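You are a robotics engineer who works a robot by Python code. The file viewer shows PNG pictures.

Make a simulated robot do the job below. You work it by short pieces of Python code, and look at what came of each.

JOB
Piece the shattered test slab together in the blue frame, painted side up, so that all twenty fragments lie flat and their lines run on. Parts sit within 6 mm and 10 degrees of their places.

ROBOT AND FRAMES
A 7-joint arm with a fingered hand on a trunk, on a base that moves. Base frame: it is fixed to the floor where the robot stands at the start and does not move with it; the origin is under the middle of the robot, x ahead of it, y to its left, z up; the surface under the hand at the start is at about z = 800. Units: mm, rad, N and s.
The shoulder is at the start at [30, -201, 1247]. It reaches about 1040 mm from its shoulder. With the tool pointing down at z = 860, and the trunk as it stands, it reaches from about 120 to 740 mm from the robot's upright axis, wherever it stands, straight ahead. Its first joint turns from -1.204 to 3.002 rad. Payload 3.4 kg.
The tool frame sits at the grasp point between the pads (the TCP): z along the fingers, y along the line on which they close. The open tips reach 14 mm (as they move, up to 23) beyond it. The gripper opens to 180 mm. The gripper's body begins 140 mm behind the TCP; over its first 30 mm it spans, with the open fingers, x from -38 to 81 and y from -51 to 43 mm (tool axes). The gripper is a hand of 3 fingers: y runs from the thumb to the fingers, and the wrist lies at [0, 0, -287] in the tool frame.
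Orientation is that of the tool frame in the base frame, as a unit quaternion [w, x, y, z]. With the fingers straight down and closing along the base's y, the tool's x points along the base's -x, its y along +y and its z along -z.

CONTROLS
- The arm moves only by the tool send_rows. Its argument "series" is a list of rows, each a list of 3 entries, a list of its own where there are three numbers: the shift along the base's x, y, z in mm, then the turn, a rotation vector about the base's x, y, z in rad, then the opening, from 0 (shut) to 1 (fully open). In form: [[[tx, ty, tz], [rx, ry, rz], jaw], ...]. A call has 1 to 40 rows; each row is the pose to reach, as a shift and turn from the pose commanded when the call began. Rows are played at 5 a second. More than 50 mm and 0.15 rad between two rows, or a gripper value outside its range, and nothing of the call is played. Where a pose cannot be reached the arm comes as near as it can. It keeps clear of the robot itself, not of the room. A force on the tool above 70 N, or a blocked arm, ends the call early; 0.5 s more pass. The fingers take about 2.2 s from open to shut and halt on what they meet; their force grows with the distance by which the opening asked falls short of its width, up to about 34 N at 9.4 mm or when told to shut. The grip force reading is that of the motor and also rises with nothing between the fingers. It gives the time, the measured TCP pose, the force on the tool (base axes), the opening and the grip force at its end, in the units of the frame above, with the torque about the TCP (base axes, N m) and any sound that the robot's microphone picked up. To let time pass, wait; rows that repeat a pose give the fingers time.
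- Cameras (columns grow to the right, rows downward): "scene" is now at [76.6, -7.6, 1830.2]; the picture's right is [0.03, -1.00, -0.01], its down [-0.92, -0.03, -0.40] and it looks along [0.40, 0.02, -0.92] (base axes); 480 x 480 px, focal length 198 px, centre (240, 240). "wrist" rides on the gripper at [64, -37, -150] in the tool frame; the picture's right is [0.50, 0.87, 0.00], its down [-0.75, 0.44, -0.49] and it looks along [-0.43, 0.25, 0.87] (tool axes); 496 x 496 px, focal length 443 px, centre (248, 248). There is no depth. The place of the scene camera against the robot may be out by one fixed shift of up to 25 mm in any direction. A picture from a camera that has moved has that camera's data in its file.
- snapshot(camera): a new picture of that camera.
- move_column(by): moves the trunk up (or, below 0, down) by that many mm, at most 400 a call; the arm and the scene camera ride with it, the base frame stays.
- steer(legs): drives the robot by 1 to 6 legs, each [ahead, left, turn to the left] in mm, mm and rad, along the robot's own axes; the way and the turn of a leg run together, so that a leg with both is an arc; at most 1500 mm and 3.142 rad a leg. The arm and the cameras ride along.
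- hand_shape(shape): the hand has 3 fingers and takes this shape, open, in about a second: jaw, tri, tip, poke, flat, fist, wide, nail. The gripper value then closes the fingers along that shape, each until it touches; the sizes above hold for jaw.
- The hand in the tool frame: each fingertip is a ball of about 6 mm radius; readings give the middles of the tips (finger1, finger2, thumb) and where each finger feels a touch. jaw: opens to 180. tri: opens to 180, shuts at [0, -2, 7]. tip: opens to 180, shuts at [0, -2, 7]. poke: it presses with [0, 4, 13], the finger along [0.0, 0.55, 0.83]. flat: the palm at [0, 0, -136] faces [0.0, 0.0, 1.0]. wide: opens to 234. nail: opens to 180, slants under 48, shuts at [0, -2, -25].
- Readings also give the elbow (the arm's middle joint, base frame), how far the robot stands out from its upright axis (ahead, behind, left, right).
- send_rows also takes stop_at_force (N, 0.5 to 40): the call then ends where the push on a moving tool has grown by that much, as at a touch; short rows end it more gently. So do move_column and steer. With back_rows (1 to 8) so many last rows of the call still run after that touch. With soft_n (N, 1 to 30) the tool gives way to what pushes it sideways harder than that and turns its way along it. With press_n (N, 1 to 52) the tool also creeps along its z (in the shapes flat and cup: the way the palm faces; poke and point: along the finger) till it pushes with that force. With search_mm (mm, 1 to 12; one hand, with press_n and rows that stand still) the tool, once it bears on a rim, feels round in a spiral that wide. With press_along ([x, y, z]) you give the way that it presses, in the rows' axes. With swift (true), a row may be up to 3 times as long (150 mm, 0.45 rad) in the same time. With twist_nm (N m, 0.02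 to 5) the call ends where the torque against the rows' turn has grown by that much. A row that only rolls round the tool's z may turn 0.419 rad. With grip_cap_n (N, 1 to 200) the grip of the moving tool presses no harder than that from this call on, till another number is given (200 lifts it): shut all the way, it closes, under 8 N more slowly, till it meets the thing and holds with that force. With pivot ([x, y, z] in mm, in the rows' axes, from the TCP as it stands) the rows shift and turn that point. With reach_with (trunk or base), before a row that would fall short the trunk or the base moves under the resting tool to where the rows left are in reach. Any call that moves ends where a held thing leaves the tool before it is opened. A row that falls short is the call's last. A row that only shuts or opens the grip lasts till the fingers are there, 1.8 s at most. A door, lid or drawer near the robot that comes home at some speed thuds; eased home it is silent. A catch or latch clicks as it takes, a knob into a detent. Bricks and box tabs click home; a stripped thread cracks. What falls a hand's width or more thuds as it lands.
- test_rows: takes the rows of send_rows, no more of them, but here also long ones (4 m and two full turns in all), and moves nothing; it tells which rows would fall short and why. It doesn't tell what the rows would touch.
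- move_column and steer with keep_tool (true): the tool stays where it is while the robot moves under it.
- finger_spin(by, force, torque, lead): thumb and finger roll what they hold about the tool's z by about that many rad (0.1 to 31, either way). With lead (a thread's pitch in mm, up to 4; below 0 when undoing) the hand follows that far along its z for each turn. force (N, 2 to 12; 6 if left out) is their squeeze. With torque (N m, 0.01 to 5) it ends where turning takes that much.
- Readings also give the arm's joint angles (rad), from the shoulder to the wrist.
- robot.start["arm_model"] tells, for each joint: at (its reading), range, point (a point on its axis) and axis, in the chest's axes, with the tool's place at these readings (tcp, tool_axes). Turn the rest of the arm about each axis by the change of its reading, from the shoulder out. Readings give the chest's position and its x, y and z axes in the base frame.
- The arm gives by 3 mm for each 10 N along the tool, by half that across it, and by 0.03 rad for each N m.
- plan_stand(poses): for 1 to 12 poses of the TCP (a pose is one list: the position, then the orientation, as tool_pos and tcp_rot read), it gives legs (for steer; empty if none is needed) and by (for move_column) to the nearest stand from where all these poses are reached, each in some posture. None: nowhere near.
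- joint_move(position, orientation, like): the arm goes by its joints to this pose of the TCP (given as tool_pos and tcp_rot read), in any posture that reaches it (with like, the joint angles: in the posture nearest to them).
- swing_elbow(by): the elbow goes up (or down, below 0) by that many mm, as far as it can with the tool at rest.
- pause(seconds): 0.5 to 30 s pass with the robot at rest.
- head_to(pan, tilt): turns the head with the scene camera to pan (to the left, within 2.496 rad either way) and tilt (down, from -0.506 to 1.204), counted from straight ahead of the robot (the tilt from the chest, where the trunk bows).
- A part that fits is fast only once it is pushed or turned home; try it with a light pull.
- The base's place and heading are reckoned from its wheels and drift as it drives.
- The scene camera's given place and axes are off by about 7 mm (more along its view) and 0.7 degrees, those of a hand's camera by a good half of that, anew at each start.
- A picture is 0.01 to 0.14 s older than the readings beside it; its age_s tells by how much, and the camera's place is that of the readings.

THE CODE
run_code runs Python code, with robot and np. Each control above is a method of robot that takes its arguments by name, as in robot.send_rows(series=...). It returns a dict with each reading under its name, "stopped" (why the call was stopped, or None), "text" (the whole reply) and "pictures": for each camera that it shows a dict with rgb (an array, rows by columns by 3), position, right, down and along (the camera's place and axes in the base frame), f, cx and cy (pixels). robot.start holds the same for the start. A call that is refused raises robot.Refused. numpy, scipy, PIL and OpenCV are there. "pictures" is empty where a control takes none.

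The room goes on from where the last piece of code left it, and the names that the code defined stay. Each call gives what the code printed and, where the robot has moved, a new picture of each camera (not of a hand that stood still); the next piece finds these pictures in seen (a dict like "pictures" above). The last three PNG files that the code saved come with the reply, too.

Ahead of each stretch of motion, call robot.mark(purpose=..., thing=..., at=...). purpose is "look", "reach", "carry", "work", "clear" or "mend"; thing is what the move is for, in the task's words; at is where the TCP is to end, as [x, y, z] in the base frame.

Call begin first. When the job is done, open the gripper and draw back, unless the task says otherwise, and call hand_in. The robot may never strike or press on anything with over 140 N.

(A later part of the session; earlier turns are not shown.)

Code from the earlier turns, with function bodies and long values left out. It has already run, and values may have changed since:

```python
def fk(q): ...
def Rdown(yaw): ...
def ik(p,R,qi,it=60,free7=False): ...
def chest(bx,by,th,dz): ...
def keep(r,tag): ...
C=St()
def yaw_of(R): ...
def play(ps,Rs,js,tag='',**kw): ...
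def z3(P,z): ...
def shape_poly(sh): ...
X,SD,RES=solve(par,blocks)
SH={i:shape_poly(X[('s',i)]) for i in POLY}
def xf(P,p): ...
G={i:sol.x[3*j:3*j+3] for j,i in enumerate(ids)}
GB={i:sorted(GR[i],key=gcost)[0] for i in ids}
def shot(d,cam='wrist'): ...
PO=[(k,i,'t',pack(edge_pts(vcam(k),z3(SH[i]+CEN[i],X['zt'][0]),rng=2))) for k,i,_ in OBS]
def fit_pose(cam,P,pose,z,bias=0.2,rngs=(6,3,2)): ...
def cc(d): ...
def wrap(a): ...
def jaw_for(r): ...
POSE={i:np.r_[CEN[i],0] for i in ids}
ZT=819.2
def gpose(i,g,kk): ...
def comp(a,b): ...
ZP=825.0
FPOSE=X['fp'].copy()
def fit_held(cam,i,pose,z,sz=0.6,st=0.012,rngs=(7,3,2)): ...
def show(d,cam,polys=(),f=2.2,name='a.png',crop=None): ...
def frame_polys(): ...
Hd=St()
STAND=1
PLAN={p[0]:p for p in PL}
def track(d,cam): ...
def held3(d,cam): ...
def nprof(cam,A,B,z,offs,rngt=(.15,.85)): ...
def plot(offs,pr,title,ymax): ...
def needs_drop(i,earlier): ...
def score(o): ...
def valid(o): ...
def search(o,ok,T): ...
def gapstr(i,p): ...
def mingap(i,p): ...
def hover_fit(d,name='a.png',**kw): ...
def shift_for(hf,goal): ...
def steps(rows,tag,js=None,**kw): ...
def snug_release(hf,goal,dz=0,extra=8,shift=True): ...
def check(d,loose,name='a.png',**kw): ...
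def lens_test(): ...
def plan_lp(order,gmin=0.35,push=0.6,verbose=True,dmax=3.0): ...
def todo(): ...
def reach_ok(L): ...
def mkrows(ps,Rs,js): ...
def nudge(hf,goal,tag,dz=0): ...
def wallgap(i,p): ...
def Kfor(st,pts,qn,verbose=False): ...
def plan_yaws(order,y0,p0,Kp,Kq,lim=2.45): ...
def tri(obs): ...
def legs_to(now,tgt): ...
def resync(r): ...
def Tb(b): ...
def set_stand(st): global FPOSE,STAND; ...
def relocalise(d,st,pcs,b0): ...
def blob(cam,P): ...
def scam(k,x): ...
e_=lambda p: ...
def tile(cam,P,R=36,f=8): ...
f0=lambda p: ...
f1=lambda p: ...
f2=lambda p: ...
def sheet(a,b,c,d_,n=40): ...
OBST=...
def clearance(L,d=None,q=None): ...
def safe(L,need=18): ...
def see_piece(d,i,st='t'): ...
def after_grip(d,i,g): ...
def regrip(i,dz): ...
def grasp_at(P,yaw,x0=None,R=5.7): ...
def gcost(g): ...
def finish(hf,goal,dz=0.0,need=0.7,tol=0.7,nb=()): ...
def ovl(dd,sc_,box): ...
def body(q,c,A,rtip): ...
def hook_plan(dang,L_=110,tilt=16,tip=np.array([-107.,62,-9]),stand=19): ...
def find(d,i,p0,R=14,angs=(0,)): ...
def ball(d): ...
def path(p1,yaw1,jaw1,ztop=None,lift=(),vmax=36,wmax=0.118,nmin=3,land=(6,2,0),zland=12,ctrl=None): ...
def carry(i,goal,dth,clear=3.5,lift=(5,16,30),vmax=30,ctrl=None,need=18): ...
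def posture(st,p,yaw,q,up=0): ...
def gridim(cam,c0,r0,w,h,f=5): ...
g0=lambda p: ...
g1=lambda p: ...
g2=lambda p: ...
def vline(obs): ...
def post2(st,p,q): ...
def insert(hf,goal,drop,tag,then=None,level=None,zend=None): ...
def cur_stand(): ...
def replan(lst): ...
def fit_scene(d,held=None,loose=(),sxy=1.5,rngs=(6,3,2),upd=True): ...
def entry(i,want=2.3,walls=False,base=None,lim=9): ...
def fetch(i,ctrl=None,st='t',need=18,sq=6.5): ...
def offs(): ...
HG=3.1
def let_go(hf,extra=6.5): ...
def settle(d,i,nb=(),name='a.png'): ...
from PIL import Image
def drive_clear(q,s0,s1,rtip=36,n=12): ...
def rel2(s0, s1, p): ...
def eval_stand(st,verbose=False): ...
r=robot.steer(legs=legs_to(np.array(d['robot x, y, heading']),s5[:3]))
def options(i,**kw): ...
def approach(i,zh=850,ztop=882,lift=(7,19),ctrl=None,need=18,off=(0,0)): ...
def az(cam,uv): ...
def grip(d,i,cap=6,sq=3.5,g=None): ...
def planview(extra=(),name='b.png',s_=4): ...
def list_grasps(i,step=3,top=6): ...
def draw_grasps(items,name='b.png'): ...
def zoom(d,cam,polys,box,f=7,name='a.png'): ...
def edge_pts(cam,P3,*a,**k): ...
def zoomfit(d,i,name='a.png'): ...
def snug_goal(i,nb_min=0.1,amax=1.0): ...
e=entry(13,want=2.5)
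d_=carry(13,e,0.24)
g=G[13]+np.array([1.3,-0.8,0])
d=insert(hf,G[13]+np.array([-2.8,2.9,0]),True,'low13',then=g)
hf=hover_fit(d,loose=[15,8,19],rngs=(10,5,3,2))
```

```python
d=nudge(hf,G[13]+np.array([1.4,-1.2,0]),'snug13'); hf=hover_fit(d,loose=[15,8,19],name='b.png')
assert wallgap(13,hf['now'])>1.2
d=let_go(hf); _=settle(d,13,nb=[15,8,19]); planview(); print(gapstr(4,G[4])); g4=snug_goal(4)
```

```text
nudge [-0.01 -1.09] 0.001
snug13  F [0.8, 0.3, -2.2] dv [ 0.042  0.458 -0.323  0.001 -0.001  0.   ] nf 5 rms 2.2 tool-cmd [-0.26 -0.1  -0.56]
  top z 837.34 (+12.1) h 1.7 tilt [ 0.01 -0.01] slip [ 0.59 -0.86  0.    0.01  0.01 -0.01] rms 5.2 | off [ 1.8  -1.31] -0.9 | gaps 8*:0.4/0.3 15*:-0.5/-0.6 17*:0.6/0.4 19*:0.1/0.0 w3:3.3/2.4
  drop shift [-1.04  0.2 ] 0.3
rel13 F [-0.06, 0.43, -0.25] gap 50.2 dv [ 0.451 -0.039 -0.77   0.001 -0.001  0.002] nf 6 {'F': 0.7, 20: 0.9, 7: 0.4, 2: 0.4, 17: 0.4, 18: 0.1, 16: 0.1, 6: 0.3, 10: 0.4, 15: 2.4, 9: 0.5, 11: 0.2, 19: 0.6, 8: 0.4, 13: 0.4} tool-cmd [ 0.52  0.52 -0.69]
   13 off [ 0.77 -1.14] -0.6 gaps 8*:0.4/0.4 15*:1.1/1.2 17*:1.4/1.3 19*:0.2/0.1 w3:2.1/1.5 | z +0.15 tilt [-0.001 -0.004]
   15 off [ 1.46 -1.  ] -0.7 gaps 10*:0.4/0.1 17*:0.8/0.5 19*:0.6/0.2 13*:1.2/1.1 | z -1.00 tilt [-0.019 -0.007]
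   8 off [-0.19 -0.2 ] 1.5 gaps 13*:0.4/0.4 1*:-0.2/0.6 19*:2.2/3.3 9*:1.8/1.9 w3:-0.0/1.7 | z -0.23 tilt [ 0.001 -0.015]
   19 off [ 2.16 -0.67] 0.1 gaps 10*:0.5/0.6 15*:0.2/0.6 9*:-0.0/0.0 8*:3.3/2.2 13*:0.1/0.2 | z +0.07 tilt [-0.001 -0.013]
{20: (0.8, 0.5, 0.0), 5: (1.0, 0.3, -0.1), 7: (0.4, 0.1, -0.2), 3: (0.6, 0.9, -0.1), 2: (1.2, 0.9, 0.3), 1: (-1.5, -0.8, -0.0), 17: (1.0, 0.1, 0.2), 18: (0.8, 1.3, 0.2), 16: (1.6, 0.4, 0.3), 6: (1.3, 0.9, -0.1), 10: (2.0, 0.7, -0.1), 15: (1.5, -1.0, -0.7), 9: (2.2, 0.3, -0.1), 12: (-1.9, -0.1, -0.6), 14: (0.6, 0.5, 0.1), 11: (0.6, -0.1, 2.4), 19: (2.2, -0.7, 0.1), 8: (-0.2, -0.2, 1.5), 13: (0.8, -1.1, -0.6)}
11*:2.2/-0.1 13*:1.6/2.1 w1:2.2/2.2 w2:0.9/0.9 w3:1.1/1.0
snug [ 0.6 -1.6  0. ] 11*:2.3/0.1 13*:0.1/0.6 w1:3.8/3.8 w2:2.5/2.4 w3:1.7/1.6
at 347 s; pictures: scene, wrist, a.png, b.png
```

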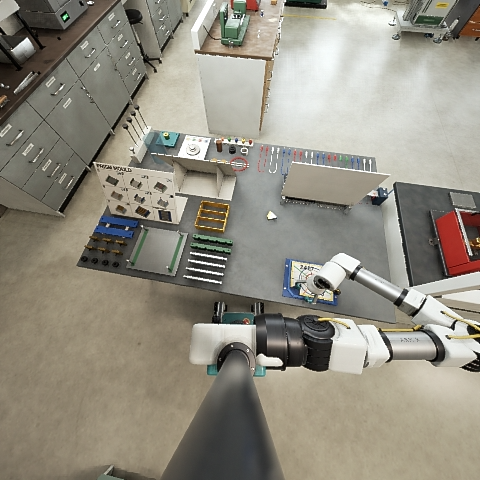

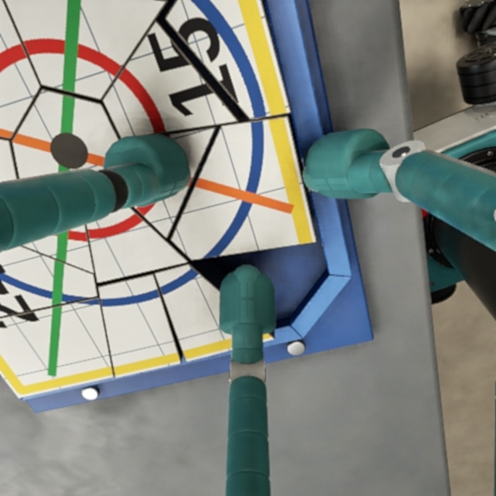

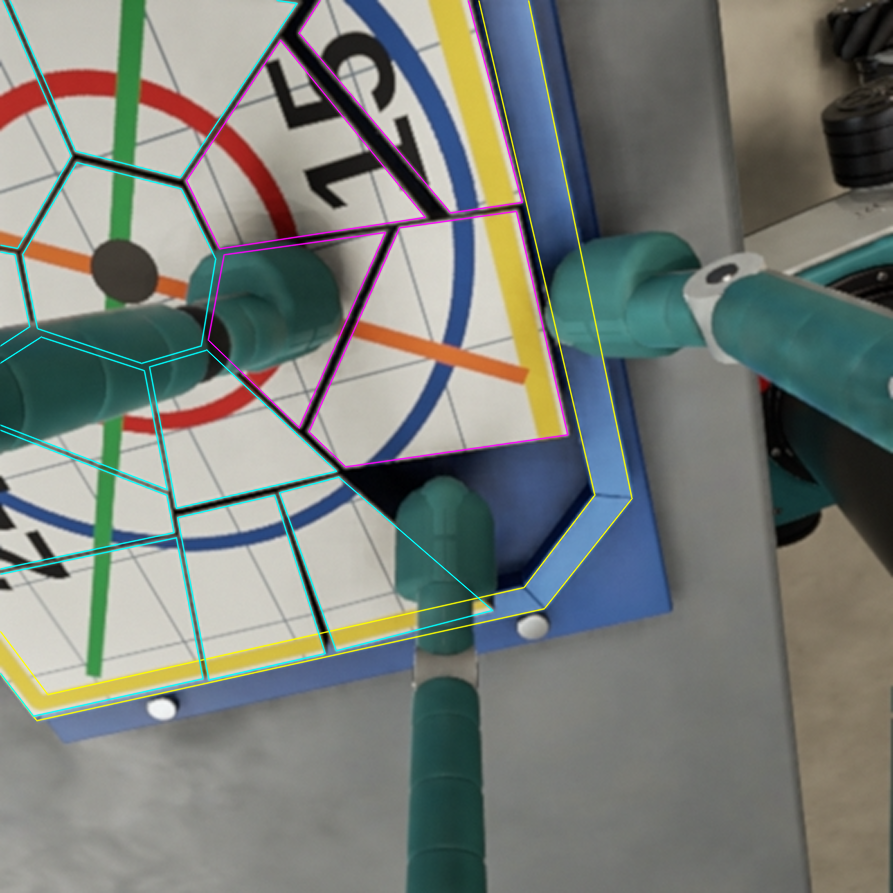

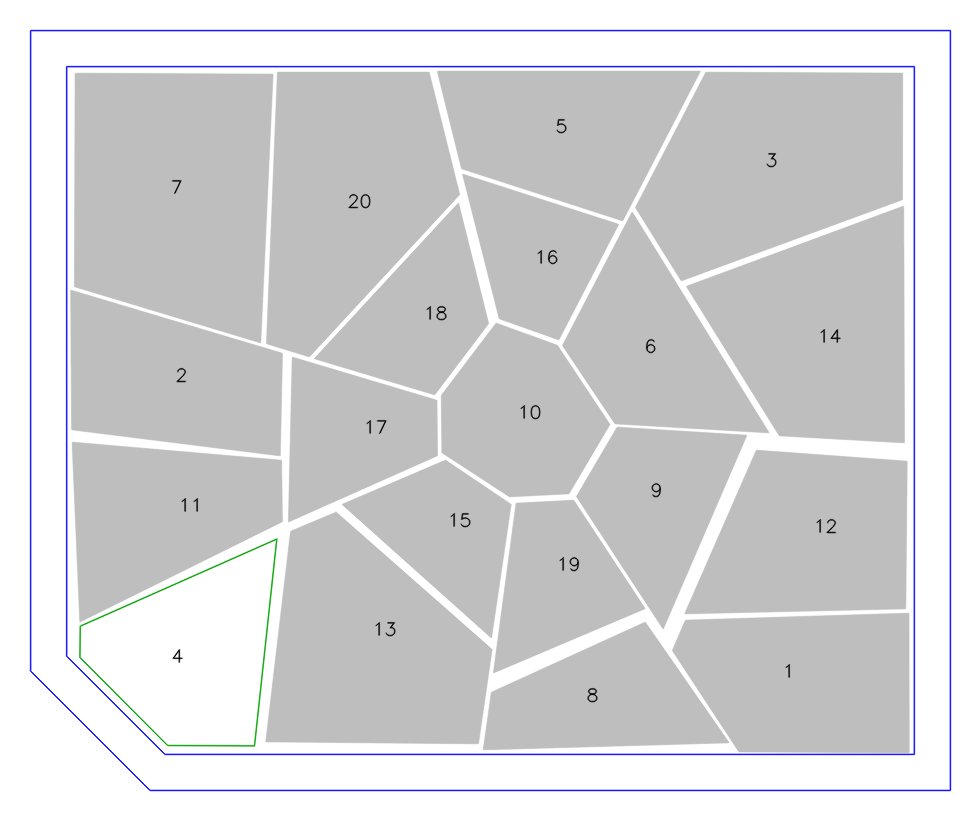

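```python
list_grasps(4)
qc=np.array(C.last['joint angles']); xy4,y4=gpose(4,GB[4],0); print(xy4,y4,POSE[4],wrap(comp(FPOSE,G[4])[2]-POSE[4][2]))
def sim_from(st,q,targets):
    c,A=chest(*st); out=[]; T=Tb(X['b%d'%STAND])
    t,R,_,_=fk(q); p0=c+A@t; y0=yaw_of(A@R)
    for p,yaw in targets:
        worst={}
        for a in np.linspace(0,1,16)[1:]:
            q,e_,pts=ik(A.T@(p0+(np.array(p)-p0)*a-c),A.T@Rdown(y0+(yaw-y0)*a),q); S,r_,nm=body(q,c,A,36); S[:,:2]=xf(S[:,:2],T)
            for o,tr in OBST.items():
                ds=tr.query(S)[0]-r_; m=ds.argmin()
                if ds[m]<worst.get(o,(100,))[0]: worst[o]=(round(ds[m]),nm[m])
        out.append((round(float(e_),3),q.round(2).tolist(),worst)); p0=np.array(p,float); y0=yaw
    return out
pl=np.r_[comp(FPOSE,G[4])[:2],850]
for st in [(169,333,0.11,0),(100,480,0.1,0),(110,520,0.1,0),(130,560,0.1,0),(100,440,0.0,0),(130,520,0.0,0),(120,580,0.1,0),(140,600,0.05,0)]:
    o=sim_from(st,qc.copy(),[(np.r_[xy4,860],y4),(np.r_[xy4,822],y4),(pl,y4+1.1)]); print(st)
    for o_ in o: print('    ',o_)
```

```text
4 30 r 25.3 vm 12.3 ang 18 w 0.3 [2 0 3] mu 0.4 0.41 [1.   0.93 0.83] 1.44
4 33 r 25.0 vm 13.5 ang 15 w 0.29 [2 0 3] mu 0.3 0.33 [1.   0.93 0.83] 1.1
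4 36 r 24.8 vm 12.7 ang 12 w 0.29 [2 0 3] mu 0.3 0.26 [1.   0.93 0.83] 1.06
4 39 r 24.6 vm 11.4 ang 9 w 0.28 [2 0 3] mu 0.2 0.19 [1.   0.93 0.83] 0.71
4 42 r 24.5 vm 10.1 ang 6 w 0.27 [2 0 3] mu 0.1 0.12 [1.   0.93 0.83] 0.37
4 45 r 24.5 vm 8.8 ang 6 w 0.26 [2 0 3] mu 0.02 0.11 [1.   0.93 0.83] 0.12
4 48 r 24.5 vm 7.5 ang 9 w 0.26 [2 0 3] mu 0.1 0.18 [1.   0.93 0.83] 0.41
4 51 r 24.6 vm 6.2 ang 12 w 0.25 [2 0 3] mu 0.2 0.25 [1.   0.93 0.83] 0.75
4 54 r 24.8 vm 4.9 ang 15 w 0.25 [2 0 3] mu 0.3 0.32 [1.   0.93 0.83] 1.26
4 57 r 25.1 vm 3.5 ang 18 w 0.24 [2 0 3] mu 0.3 0.4 [1.   0.93 0.83] 1.51
[848.0589 226.7016] 0.7880659619687873 [846.0877 223.5663   0.0027] 1.108394486608936
(169, 333, 0.11, 0)
     (0.0, [1.22, 0.52, -1.07, 1.07, -2.01, 1.66, 1.34], {'board': (-5, 'block')})
     (0.0, [1.18, 0.5, -1.08, 1.03, -2.03, 1.59, 1.32], {'board': (-4, 'block')})
     (0.0, [0.8, 1.57, -1.17, 2.46, -1.89, 1.32, 0.72], {'board': (24, 'block')})
(100, 480, 0.1, 0)
     (0.001, [1.3, 0.53, -1.04, 0.63, -2.02, 1.57, 0.91], {'board': (25, 'block')})
     (0.0, [1.27, 0.51, -1.04, 0.57, -2.03, 1.51, 0.88], {'board': (25, 'block')})
     (0.0, [0.74, 1.78, -1.14, 2.08, -1.64, 1.12, 0.14], {'board': (51, 'block')})
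(110, 520, 0.1, 0)
     (0.0, [1.28, 0.61, -1.03, 0.68, -2.0, 1.58, 0.87], {'board': (27, 'block')})
     (0.0, [1.24, 0.59, -1.03, 0.62, -2.01, 1.51, 0.85], {'board': (27, 'block')})
     (0.0, [0.71, 1.86, -1.19, 2.03, -1.57, 1.03, -0.0], {'board': (54, 'block')})
(130, 560, 0.1, 0)
     (0.0, [1.25, 0.71, -1.02, 0.77, -1.98, 1.59, 0.86], {'board': (28, 'block')})
     (0.0, [1.2, 0.69, -1.02, 0.72, -1.98, 1.52, 0.84], {'board': (28, 'block')})
     (0.0, [0.69, 1.95, -1.25, 1.98, -1.49, 0.94, -0.16], {'board': (56, 'block')})
(100, 440, 0.0, 0)
     (0.0, [1.36, 0.3, -1.06, 0.45, -2.06, 1.54, 0.88], {'board': (26, 'block')})
     (0.0, [1.33, 0.26, -1.06, 0.37, -2.07, 1.47, 0.85], {'board': (27, 'block')})
     (0.0, [0.83, 1.55, -1.1, 2.1, -1.74, 1.32, 0.26], {'board': (51, 'block')})
(130, 520, 0.0, 0)
     (0.0, [1.3, 0.51, -1.05, 0.68, -2.02, 1.58, 0.88], {'board': (27, 'block')})
     (0.0, [1.26, 0.49, -1.05, 0.63, -2.03, 1.52, 0.86], {'board': (27, 'block')})
     (0.0, [0.75, 1.76, -1.14, 2.03, -1.63, 1.14, 0.01], {'board': (54, 'block')})
(120, 580, 0.1, 0)
     (0.0, [1.27, 0.69, -1.02, 0.67, -1.99, 1.57, 0.78], {'board': (34, 'block')})
     (0.0, [1.23, 0.67, -1.02, 0.61, -1.99, 1.5, 0.76], {'board': (34, 'block')})
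     (0.0, [0.68, 1.94, -1.25, 1.91, -1.45, 0.95, -0.22], {'board': (61, 'block')})
(140, 600, 0.05, 0)
     (0.0, [1.26, 0.69, -1.02, 0.71, -1.98, 1.58, 0.78], {'board': (34, 'block')})
     (0.0, [1.22, 0.67, -1.02, 0.66, -1.99, 1.51, 0.75], {'board': (34, 'block')})
     (0.0, [0.69, 1.92, -1.24, 1.89, -1.45, 0.96, -0.29], {'board': (62, 'block')})
at 347 s; pictures: none, as the robot has not moved
```

```python
s6=(122,570,0.1,0); s0=cur_stand(); p=rel2(s0,s6,xy4-[75,0])
L=path(np.r_[p,878],y4+(s0[2]-s6[2]),jaw_for(GB[4]['r']+9),lift=(7,19),land=(0,),zland=0,ztop=884)
w,q_,el=clearance(L); print(p,w); w2=drive_clear(q_,s0,s6); print(w2)
assert reach_ok(L) and all(v[0]>=30 for v in w.values()) and all(v[0]>=30 for v in w2[0].values())
robot.mark(purpose='reach',thing='fragment 4',at=[float(xy4[0]),float(xy4[1]),ZT+HG])
d=play(*L,tag='stretch4'); C.yaw=y4+(s0[2]-s6[2]); shot(d)
w2=drive_clear(np.array(d['joint angles']),cur_stand(),s6); print(d['stopped'],w2); assert d['stopped'] is None and all(v[0]>=28 for v in w2[0].values())
r=robot.steer(legs=legs_to(np.array(d['robot x, y, heading']),s6[:3])); d=keep(r,'driveD'); resync(r); shot(d); print(r['text'])
```

```text
[822.607   -6.9859] {'board': (28, 'block', 13)}
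({'board': (29, 'block', np.float64(0.0))}, array([772., 223., 879.]), array([ 435.,  108., 1148.]))
Traceback (most recent call last):
  File "code158", line 4, in <module>
    assert reach_ok(L) and all(v[0]>=30 for v in w.values()) and all(v[0]>=30 for v in w2[0].values())
           ^^^^^^^^^^^^^^^^^^^^^^^^^^^^^^^^^^^^^^^^^^^^^^^^^^^^^^^^^^^^^^^^^^^^^^^^^^^^^^^^^^^^^^^^^^^
AssertionError
at 347 s; pictures: scene, wrist
```

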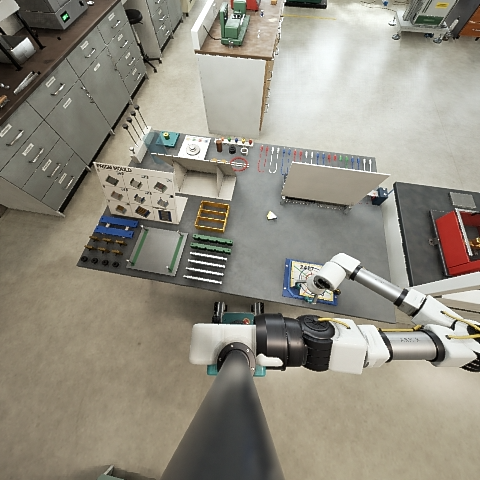

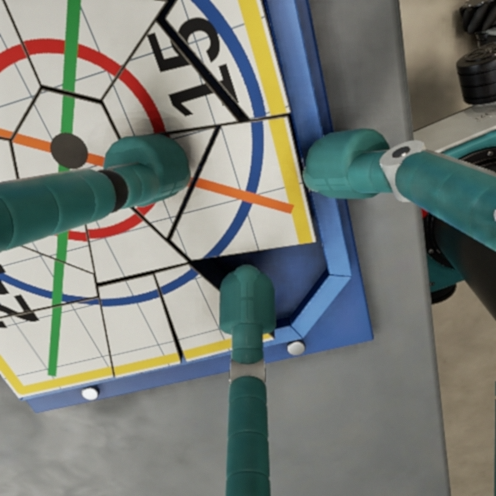

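```python
p=rel2(s0,s6,xy4-[115,0])
L=path(np.r_[p,878],y4+(s0[2]-s6[2]),jaw_for(GB[4]['r']+9),lift=(7,19),land=(0,),zland=0,ztop=884)
w,q_,el=clearance(L); print(p,w); w2=drive_clear(q_,s0,s6); print(w2)
assert reach_ok(L) and all(v[0]>=30 for v in w.values()) and all(v[0]>=30 for v in w2[0].values())
robot.mark(purpose='reach',thing='fragment 4',at=[float(xy4[0]),float(xy4[1]),ZT+HG])
d=play(*L,tag='stretch4'); C.yaw=y4+(s0[2]-s6[2]); shot(d)
w2=drive_clear(np.array(d['joint angles']),cur_stand(),s6); print(d['stopped'],w2); assert d['stopped'] is None and all(v[0]>=28 for v in w2[0].values())
r=robot.steer(legs=legs_to(np.array(d['robot x, y, heading']),s6[:3])); d=keep(r,'driveD'); resync(r); shot(d); print(r['text'])
```

```text
[782.6077  -7.2259] {'board': (62, 'block', 12)}
({'board': (63, 'block', np.float64(0.0))}, array([732., 224., 879.]), array([ 405.,   81., 1148.]))
None ({'board': (63, 'block', np.float64(0.0))}, array([730., 229., 879.]), array([ 407.,   81., 1153.]))
clock: 352.5
tool_pos: [732.8, 226.9, 875.9]
tcp_rot: [-0.003, -0.381, 0.924, -0.002]
force: [0.3, 0.2, 0.6]
moment: [-0.01, 0.01, -0.05]
finger_gap: 57.2
grip_force: 0.0
shape: jaw
fingertips: [[29.8, 16.9, 6.6], [-29.1, 17.1, 6.7], [-0.3, -35.7, 7.4]]
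joint angles: [1.096, 1.021, -0.993, 1.342, -1.861, 1.642, 1.129]
elbow: [404.1, 83.4, 1154.6]
trunk travel left (down, up): [-354.0, 188.0]
robot x, y, heading: [119.8, 566.4, 0.108]
stands out: [630.0, 279.0, 258.0, 599.0]
chest position: [135.0, 564.1, 1247.8]
chest axes: [[0.9939, 0.104, -0.0369], [-0.1039, 0.9946, 0.0054], [0.0373, -0.0015, 0.9993]]
head pan, tilt: [0.03, 1.159]
at 353 s; pictures: scene, wrist
```

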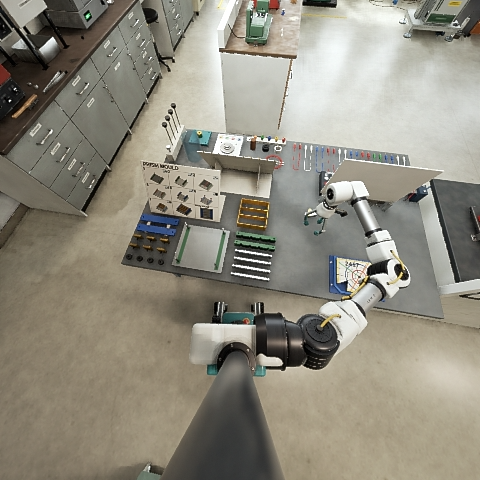

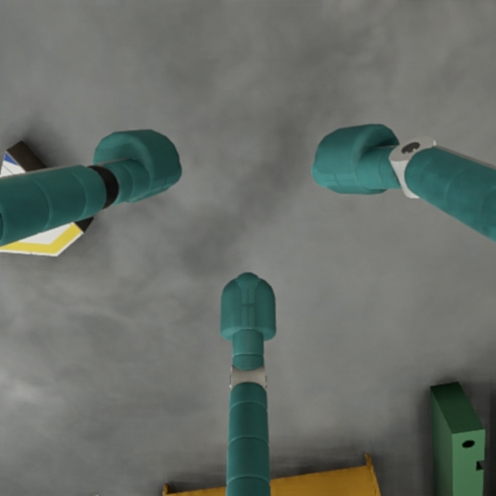

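```python
X['b6']=X['b5'].copy(); set_stand(6); print(POSE[4], [k_ for k_ in X if isinstance(k_,tuple) and k_[0]=='p' and k_[1]==4])
pose,pk,res=fit_pose(cc(d),SH[4],POSE[4],ZT,.3,rngs=(14,8,4,2)); print(pose,None if pose is None else (pose-POSE[4],res.round(1),pk[1]))
zoom(d,cc(d),[(z3(xf(SH[4],POSE[4]),ZT),(255,0,255))]+([] if pose is None else [(z3(xf(SH[4],pose),ZT),(0,255,255))]),(120,0,160,140),f=5)
```

```text
[846.0877 223.5663   0.0027] [('p', 4, 't')]
[846.9665 221.8643  -0.0002] (array([ 0.8788, -1.7019, -0.0029]), array([ 0., -0.,  0., -0., -0.,  0.]), array([0, 0, 1, 1, 2, 2]))
at 353 s; pictures: a.png
```

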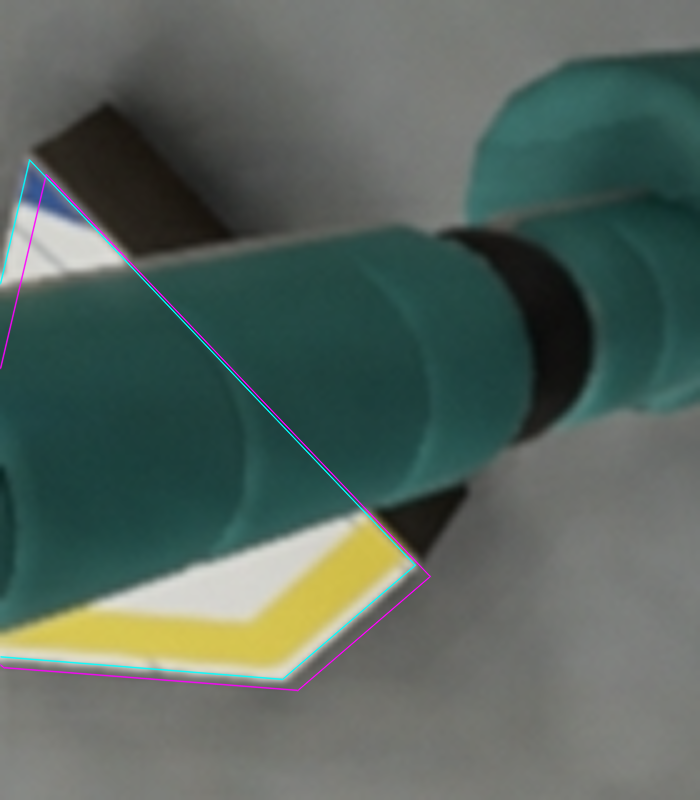

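```python
POSE[4]=pose.copy(); PLAN[4]=(4,0,0.79,1.11)
d=approach(4,ztop=None,lift=(),need=24); assert d is not None and d['stopped'] is None
p4=see_piece(d,4,'t4'); d=grip(d,4,cap=7.9,sq=6.5); print(d['ok'],Hd.h,X['b6'],X['b5'])
if not d['ok'] and Hd.h>=4.0: d=regrip(4,2.6-Hd.h)
zoomfit(d,4,'b.png')
```

```text
clearance {'board': (31, 'block', 3)} q [ 1.26  0.69 -1.02  0.67 -1.99  1.55  0.8 ] [ 495.  181. 1156.]
pre 4 None q [1.258, 0.698, -1.028, 0.709, -1.986, 1.569, 0.833] elbow [492.3, 180.3, 1157.5] meas-cmd [-1.1 -0.4  0.7]
seen 4 0.98 [-1.422  1.067  0.   ] [ 0.  -0.   0.1  0.1  0.2  0.3  0.1  0.1  3.   2.8]
Traceback (most recent call last):
  File "code161", line 3, in <module>
    p4=see_piece(d,4,'t4'); d=grip(d,4,cap=7.9,sq=6.5); print(d['ok'],Hd.h,X['b6'],X['b5'])
  File "code51", line 13, in see_piece
    assert sc>0.5 and np.abs(res).max()<2.5
           ^^^^^^^^^^^^^^^^^^^^^^^^^^^^^^^^
AssertionError
at 355 s; pictures: scene, wrist
```

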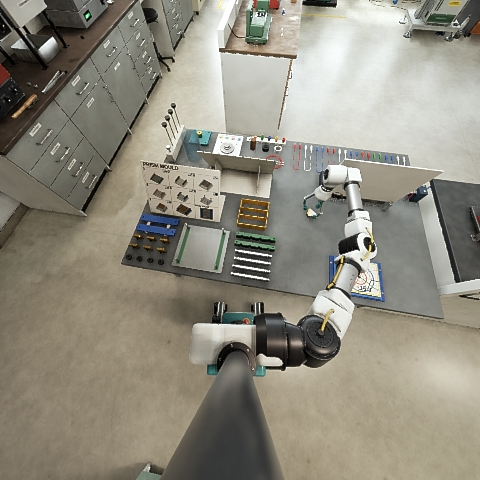

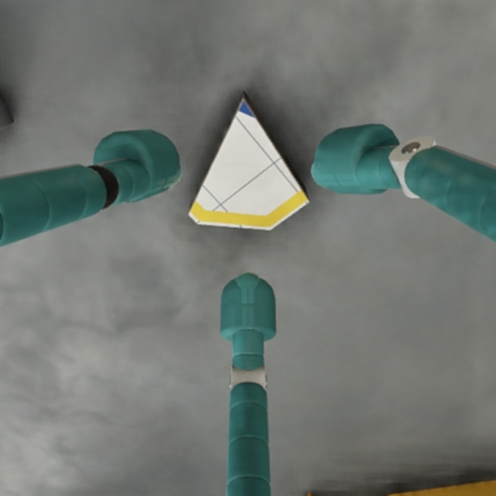

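```python
pose,pk,res=fit_pose(cc(d),SH[4],POSE[4]+[-1.4,1.07,0],ZT,0.3,rngs=(5,4,4)); print(pk[1],res.round(1))
# drop the old, poor readings of that short edge and use this close view
for m_,(k,i,st,pk_) in enumerate(PO):
    if i==4:
        keep_=pk_[1]!=4; PO[m_]=(k,i,st,(pk_[0][keep_],pk_[1][keep_],pk_[2][keep_]))
X[('s',4)][9]+=1.3; SH[4]=shape_poly(X[('s',4)]); POSE[4]=pose.copy()
b5=X['b5'].copy(); p4=see_piece(d,4,'t4'); X['b6']=b5.copy(); set_stand(6); POSE[4]=p4.copy(); print(SH[4],gapstr(4,G[4]))
zoom(d,cc(d),[(z3(xf(SH[4],POSE[4]),ZT),(255,0,255))],(80,175,165,150),f=5)
```

```text
[0 0 1 1 2 2 3 3 4 4] [ 0.  -0.   0.1  0.1  0.2  0.3  0.1  0.1  2.9  2.8]
seen 4 0.98 [-0.029 -0.015 -0.   ] [0.1 0.  0.1 0.1 0.1 0.2 0.1 0.1 0.3 0.3]
gap, margin [1.9031 2.0866] rms 0.042
  v [-0.002  0.003 -0.253 -0.001  0.     0.   ] res 0.11
[[ 28.6407  12.6039]
 [ -2.2355  24.4702]
 [-22.018   15.7207]
 [ -6.1269 -33.836 ]
 [ 30.9984   7.2414]] 11*:2.3/0.1 13*:1.4/1.9 w1:1.0/0.9 w2:1.0/1.0 w3:0.9/0.9
at 355 s; pictures: a.png
```

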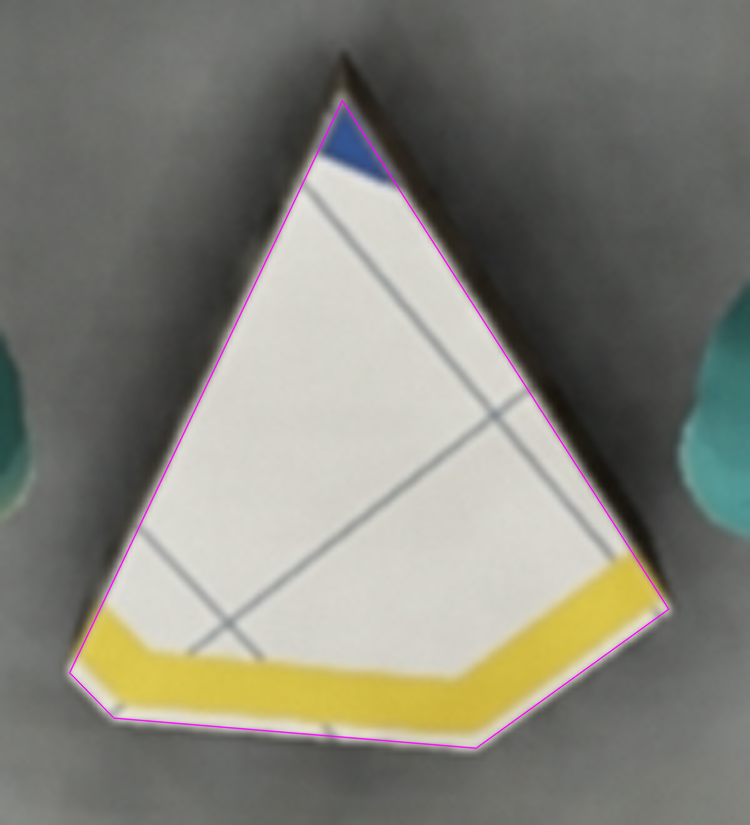

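```python
d=grip(d,4,cap=7.9,sq=6.5); print(d['ok'],Hd.h)
if not d['ok'] and Hd.h>=4.0: d=regrip(4,2.6-Hd.h)
zoomfit(d,4,'b.png')
```

```text
grip: gap 36.8 want 37.0 gf 7.4 touch [[16.8, 10.1, 7.0], [-15.6, 9.1, 6.2], [-0.5, -19.2, 6.3]] F [0.21, 0.27, -0.07] meas-cmd [-0.4 -0.8  0.8]
  moved [ 0.153 -0.047  0.007] tilt [ 0.    -0.003] h vis 3.05 h read 3.33 res 0.1
True 3.1863574868747264
at 357 s; pictures: scene, wrist, b.png
```

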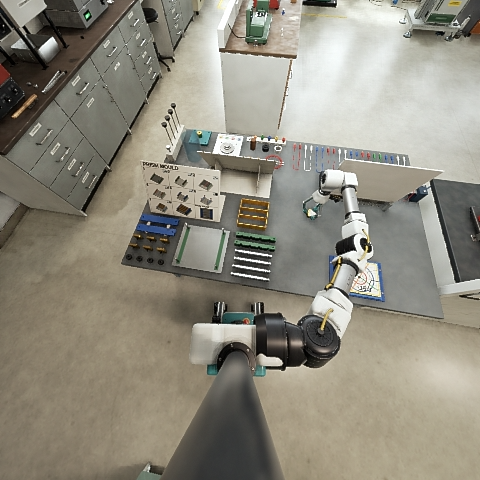

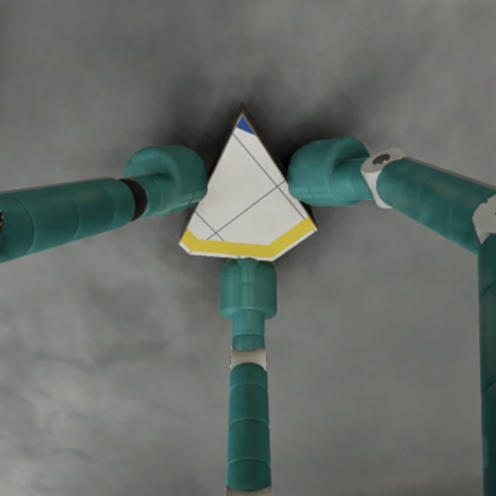

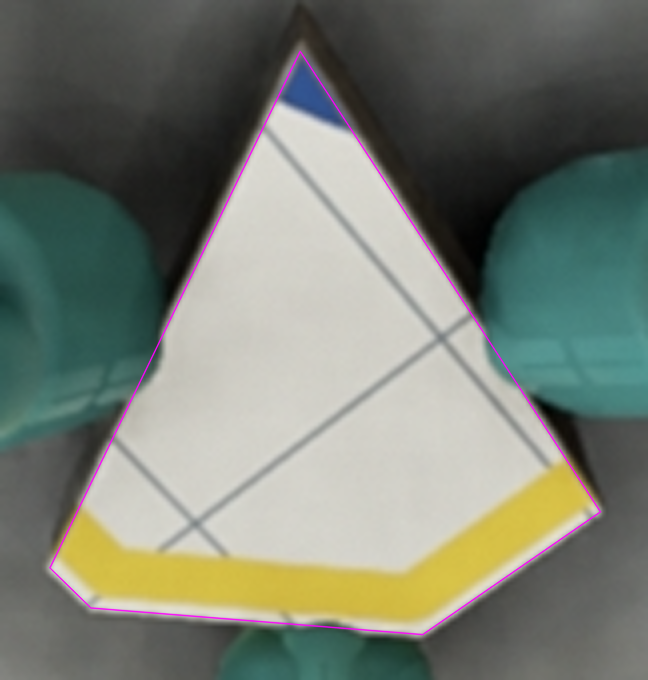

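```python
e=entry(4,want=2.5); d_=carry(4,e,1.11,clear=5,need=24)
if d_ is not None: d=d_; hf=hover_fit(d,sxy=3,rngs=(12,6,3,2))
```

```text
entry 4 (np.float64(-3.5), np.float64(1.5)) 11*:4.8/2.7 13*:2.6/3.0 w1:-0.5/-0.6 w2:-2.6/-2.6 w3:-2.6/-2.6
  clearance {'board': (32, 'block', 2)} q [ 0.74  1.94 -1.29  1.96 -1.49  0.97 -0.18] [ 146.   -2. 1338.]
hov 4 None q [0.763, 1.951, -1.29, 1.984, -1.51, 0.984, -0.155] gf 7.8 gap 36.2
hov4  F [-0.6, 0.1, -1.0] dv [-0.08   1.401  0.226  0.002 -0.002  0.001] nf 2 rms 0.6 tool-cmd [-1.35 -0.88  1.11]
  top z 848.52 (+23.3) h 3.8 tilt [ 0.011 -0.018] slip [ 0.06  0.18 -0.75  0.02 -0.01 -0.01] rms 9.2 | off [-4.3  -0.54] -0.6 | gaps 11*:6.7/4.0 13*:0.6/0.6 w1:1.6/1.5 w2:-1.5/-1.8 w3:-3.3/-3.5
at 362 s; pictures: scene, wrist, a.png
```

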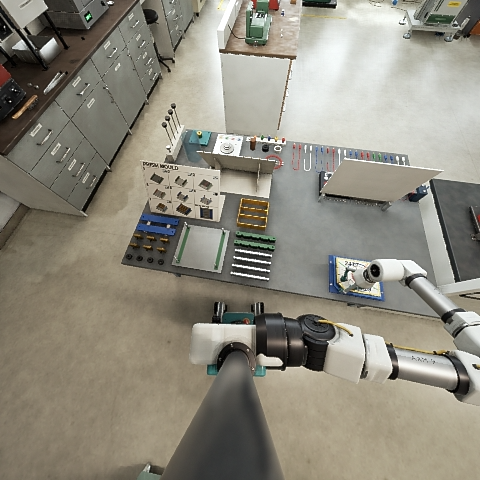

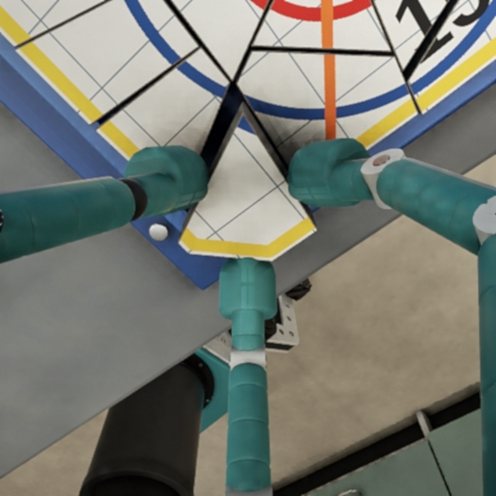

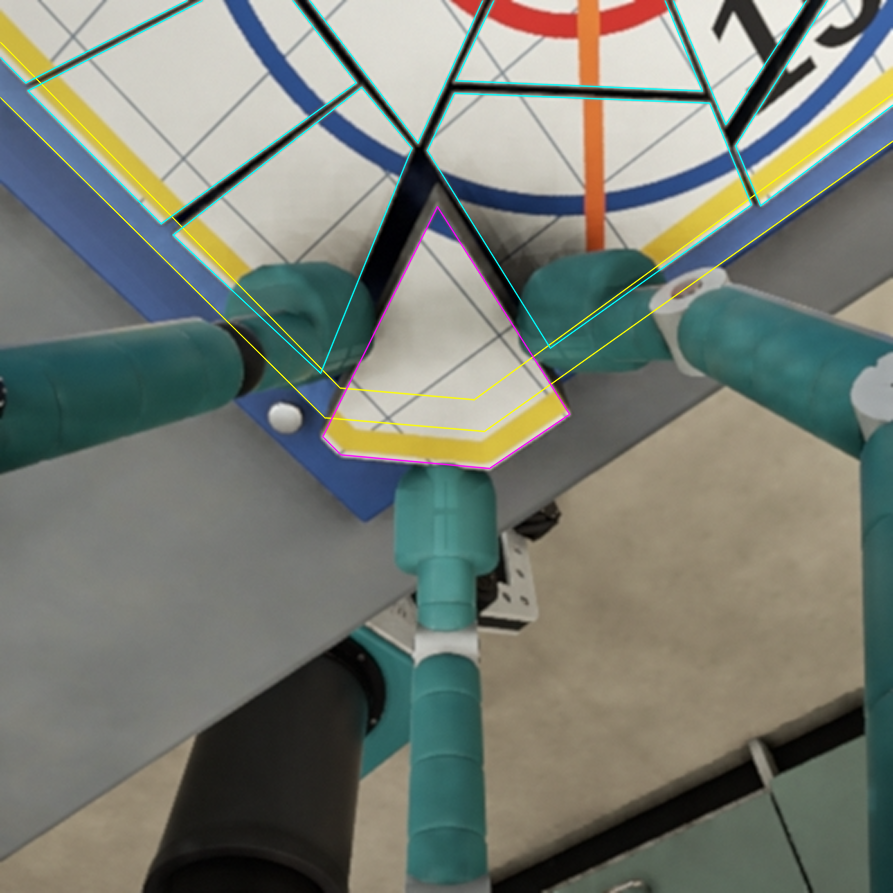

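```python
g=G[4]+np.array([1.2,-1.3,0]); print(gapstr(4,g))
d=insert(hf,G[4]+np.array([-3.8,1.6,0]),True,'low4',then=g); hf=hover_fit(d,loose=[11,13],sxy=3,rngs=(10,5,3,2)); offs()
```

```text
11*:1.8/-0.5 13*:0.2/0.8 w1:2.3/2.2 w2:2.7/2.7 w3:2.1/2.1
  insert shift [0.56 2.1 ] 0.01 [ -2.7  -3.5  -5.   -7.   -9.  -13.1] [  5.44  -1.   -13.1    0.01]
low4  F [-0.3, -0.6, -1.0] dv [ 0.229 -0.922 -0.66   0.001 -0.     0.002] nf 1 rms 0.6 tool-cmd [-0.37 -0.22  0.62]
  top z 834.95 (+9.7) h 3.8 tilt [ 0.01  -0.015] slip [ 0.16  0.33 -0.73  0.01 -0.   -0.01] rms 8.5 | off [ 2.08 -0.5 ] -0.2 | gaps 11*:0.9/0.3 13*:1.2/1.6 w1:1.5/1.4 w2:2.9/2.7 w3:3.0/2.9
{20: (0.7, 0.5, 0.0), 5: (1.0, 0.3, -0.1), 7: (0.3, 0.0, -0.2), 3: (0.5, 0.9, -0.1), 2: (1.3, 0.8, 0.2), 1: (-1.5, -0.8, -0.0), 17: (1.1, 0.1, 0.1), 18: (0.8, 1.2, 0.2), 16: (1.5, 0.4, 0.3), 6: (1.3, 0.9, -0.1), 10: (2.0, 0.7, -0.1), 15: (1.4, -1.0, -0.7), 9: (2.1, 0.3, -0.1), 12: (-1.9, -0.0, -0.5), 14: (0.6, 0.6, 0.1), 11: (1.7, 0.1, 0.5), 19: (2.2, -0.4, 0.1), 8: (-0.1, -0.1, 1.6), 13: (0.9, -1.0, -0.6)}
at 364 s; pictures: scene, wrist, a.png
```

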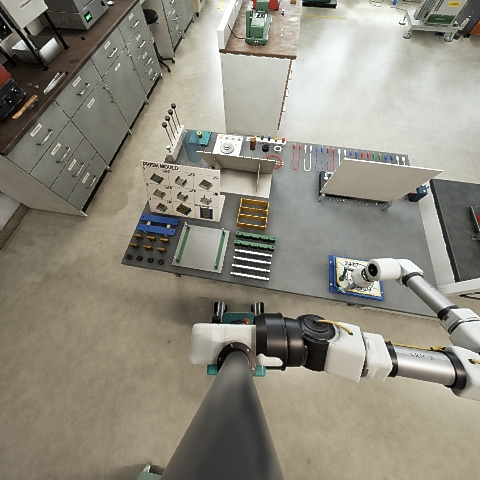

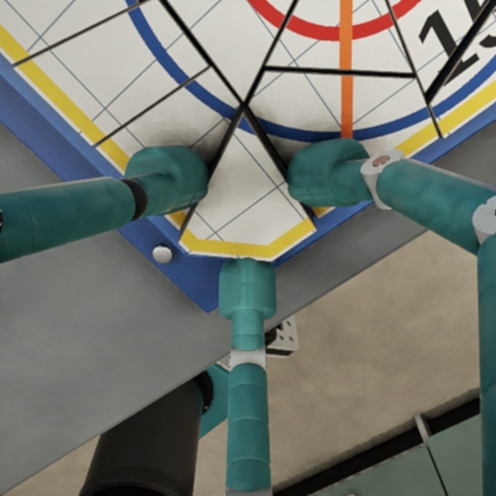

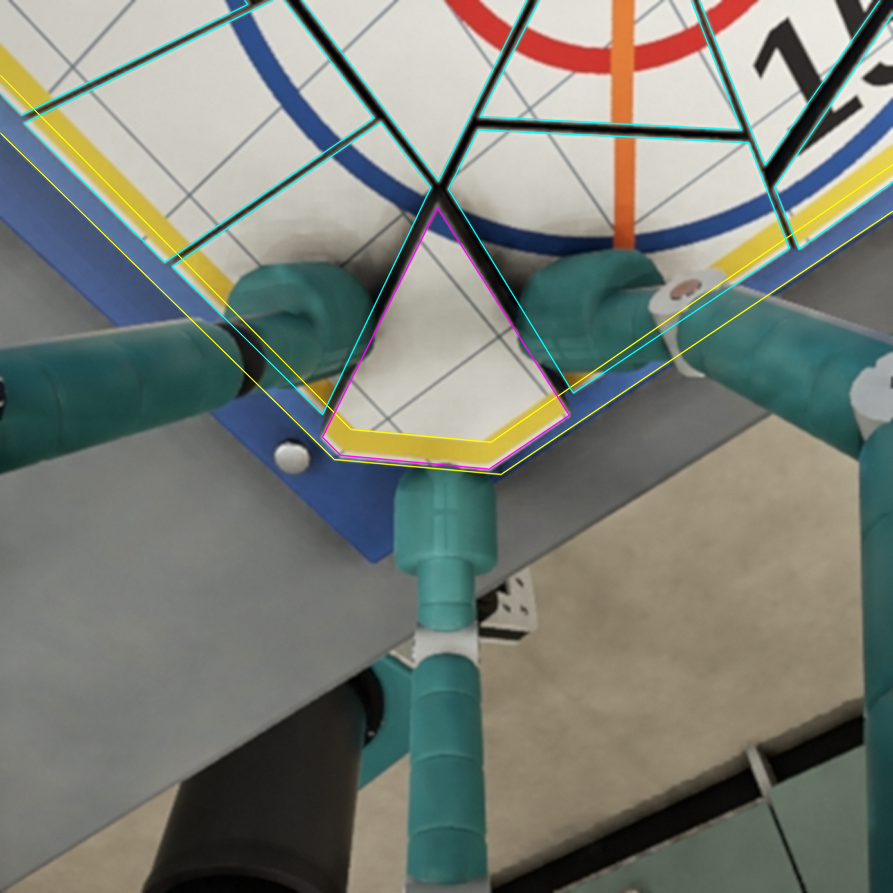

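```python
d=let_go(hf); _=settle(d,4,nb=[11,13])
```

```text
drop shift [-0.64 -0.94] 0.2
rel4 F [-0.2, 0.04, -0.25] gap 44.9 dv [ 0.255 -0.884 -0.587  0.002 -0.     0.002] nf 1 {'F': 0.1, 7: 0.1, 2: 0.3, 17: 0.1, 15: 0.5, 11: 0.3, 19: 0.1, 8: 0.5, 13: 0.4, 4: 0.4} tool-cmd [-0.17 -0.02  0.96]
   4 off [ 1.43 -1.39] 0.0 gaps 11*:1.8/1.8 13*:0.2/0.7 w1:2.3/2.3 w2:3.0/3.0 w3:2.4/2.3 | z -0.33 tilt [0.    0.001]
   11 off [1.87 0.14] 0.0 gaps 2*:0.2/0.0 4*:1.8/1.8 17*:0.9/0.8 w1:0.8/0.8 | z -0.37 tilt [0.008 0.001]
   13 off [ 0.86 -0.99] -0.6 gaps 4*:0.7/0.2 8*:0.5/0.4 15*:1.0/1.2 17*:1.4/1.3 19*:0.1/0.1 w3:2.1/1.5 | z +0.12 tilt [0.004 0.001]
{20: (0.7, 0.5, 0.0), 5: (1.0, 0.3, -0.1), 7: (0.3, 0.0, -0.2), 3: (0.5, 0.9, -0.1), 2: (1.3, 0.8, 0.2), 1: (-1.5, -0.8, -0.0), 17: (1.0, 0.1, 0.1), 18: (0.8, 1.2, 0.2), 16: (1.5, 0.4, 0.3), 6: (1.3, 0.9, -0.1), 10: (2.0, 0.7, -0.1), 15: (1.4, -1.0, -0.7), 9: (2.1, 0.3, -0.1), 12: (-1.9, -0.0, -0.5), 14: (0.6, 0.6, 0.1), 11: (1.9, 0.1, 0.0), 19: (2.1, -0.5, 0.1), 8: (-0.1, -0.1, 1.6), 13: (0.9, -1.0, -0.6), 4: (1.4, -1.4, 0.0)}
at 366 s; pictures: scene, wrist, a.png
```

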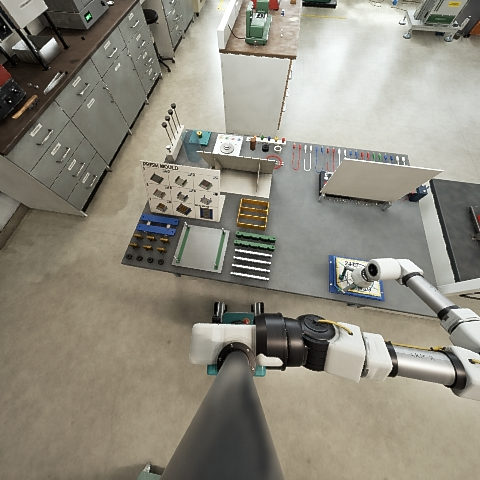

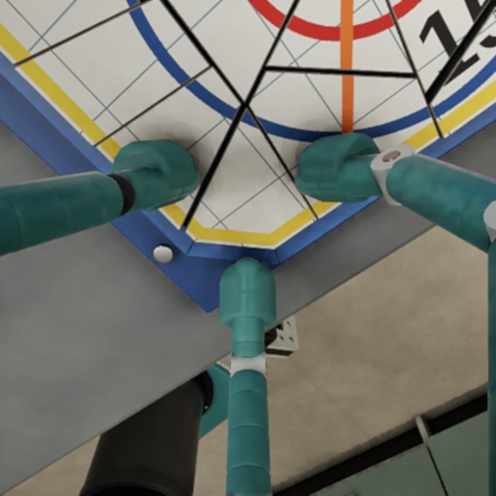

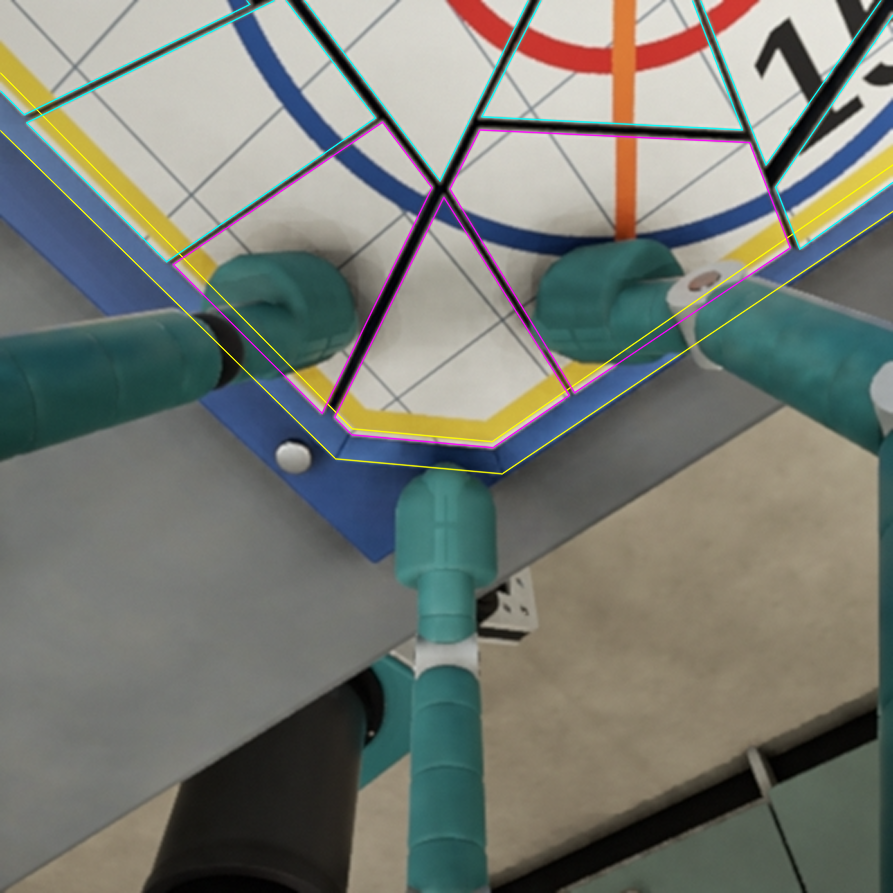

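```python
tgt=np.array([552.,-56,975]); L=path(tgt,C.yaw,1.0,lift=(7,19,36),land=(),zland=0,nmin=6)
assert reach_ok(L) and safe(L,30)
robot.mark(purpose='clear',thing='test slab',at=tgt.tolist())
L=(L[0]+[L[0][-1]],L[1]+[L[1][-1]],L[2]+[1.0])
d=play(*L,tag='back'); shot(d); print(d['stopped'],d['finger_gap'],d['tool_pos'],d['force'])
cam,info=fit_scene(d,None,list(G),sxy=3,rngs=(5,3,2)); print(info['dv'].round(3),info['rms']); offs()
for i in sorted(G):
    try:
        x,res=fit_held(cam,i,info['PP'][i],ZP,sz=2,st=.05,rngs=(2,)); print(i,'z %+.2f'%(x[3]-ZP),'tilt deg',np.degrees(x[4:]).round(1),'res',np.abs(res).max().round(1))
    except Exception as ex: print(i,'no fit',ex)
show(d,cam,frame_polys()+[(z3(xf(SH[j],comp(FPOSE,G[j])),ZP),(255,0,255)) for j in G],name='a.png',f=2)
Image.fromarray(d['w']['rgb']).resize((992,992),Image.BICUBIC).save('b.png')
```

```text
clearance {} q [ 0.8   1.73 -0.88  1.37 -1.44  1.49 -0.55] [ 199.  -12. 1286.]
None 179.8 [551.2, -58.4, 976.1] [0.3, -1.6, -0.4]
[ 0.158  0.366  1.059  0.002  0.002 -0.001] {'F': 1.3, 20: 1.1, 5: 0.5, 7: 0.3, 3: 0.4, 2: 1.9, 1: 0.9, 17: 0.7, 18: 0.5, 16: 1.1, 6: 1.2, 10: 1.1, 15: 1.3, 9: 0.8, 12: 0.6, 14: 0.5, 11: 0.3, 19: 1.1, 8: 0.6, 13: 0.7, 4: 0.4}
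{20: (1.1, 0.9, -0.0), 5: (1.0, 0.6, -0.1), 7: (0.7, 1.2, -0.3), 3: (0.5, 0.9, -0.1), 2: (0.7, 2.0, 0.7), 1: (-2.1, -0.8, -0.1), 17: (0.7, 0.8, 0.4), 18: (0.7, 2.0, -0.5), 16: (1.3, 1.0, 0.4), 6: (1.0, 1.1, -0.3), 10: (1.5, 1.2, 0.1), 15: (0.7, -0.2, -1.1), 9: (1.3, 0.6, -0.3), 12: (-2.0, -0.0, -0.6), 14: (0.3, 0.6, 0.1), 11: (1.2, 1.5, -0.3), 19: (1.3, -0.2, -0.0), 8: (-1.1, 0.5, 1.3), 13: (-0.2, -0.2, -0.8), 4: (0.6, 0.1, -0.1)}
1 z +1.63 tilt deg [-1.  -0.8] res 0.4
2 z -1.43 tilt deg [ 1.  -1.1] res 1.8
3 z -0.63 tilt deg [0.7 0.7] res 0.1
4 z +0.14 tilt deg [-0.3  0.5] res 0.1
5 z -0.63 tilt deg [-0.  -0.8] res 0.0
6 z -0.58 tilt deg [-1.8 -1.9] res 0.2
7 z -0.83 tilt deg [ 0.1 -0. ] res 0.1
8 z -0.91 tilt deg [-0.6  1.5] res 0.2
9 z +0.07 tilt deg [-2.1 -0.2] res 0.3
10 z -1.66 tilt deg [-1.6 -1.2] res 0.2
11 z -0.52 tilt deg [ 0.4 -0.3] res 0.3
12 z +0.99 tilt deg [-0.1 -1.2] res 0.1
13 z +0.27 tilt deg [-1.3  0.8] res 0.3
14 z +0.16 tilt deg [0.  0.6] res 0.1
15 z -2.46 tilt deg [-0.4 -1.7] res 0.3
16 z -1.13 tilt deg [-0.5 -1.9] res 0.1
17 z -1.33 tilt deg [-0.7 -0.6] res 0.2
18 z -0.93 tilt deg [ 0.1 -0.4] res 0.2
19 z -1.85 tilt deg [-2.6  0.3] res 0.6
20 z -1.37 tilt deg [-0.7  1.4] res 1.2
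at 369 s; pictures: scene, wrist, a.png, b.png
```

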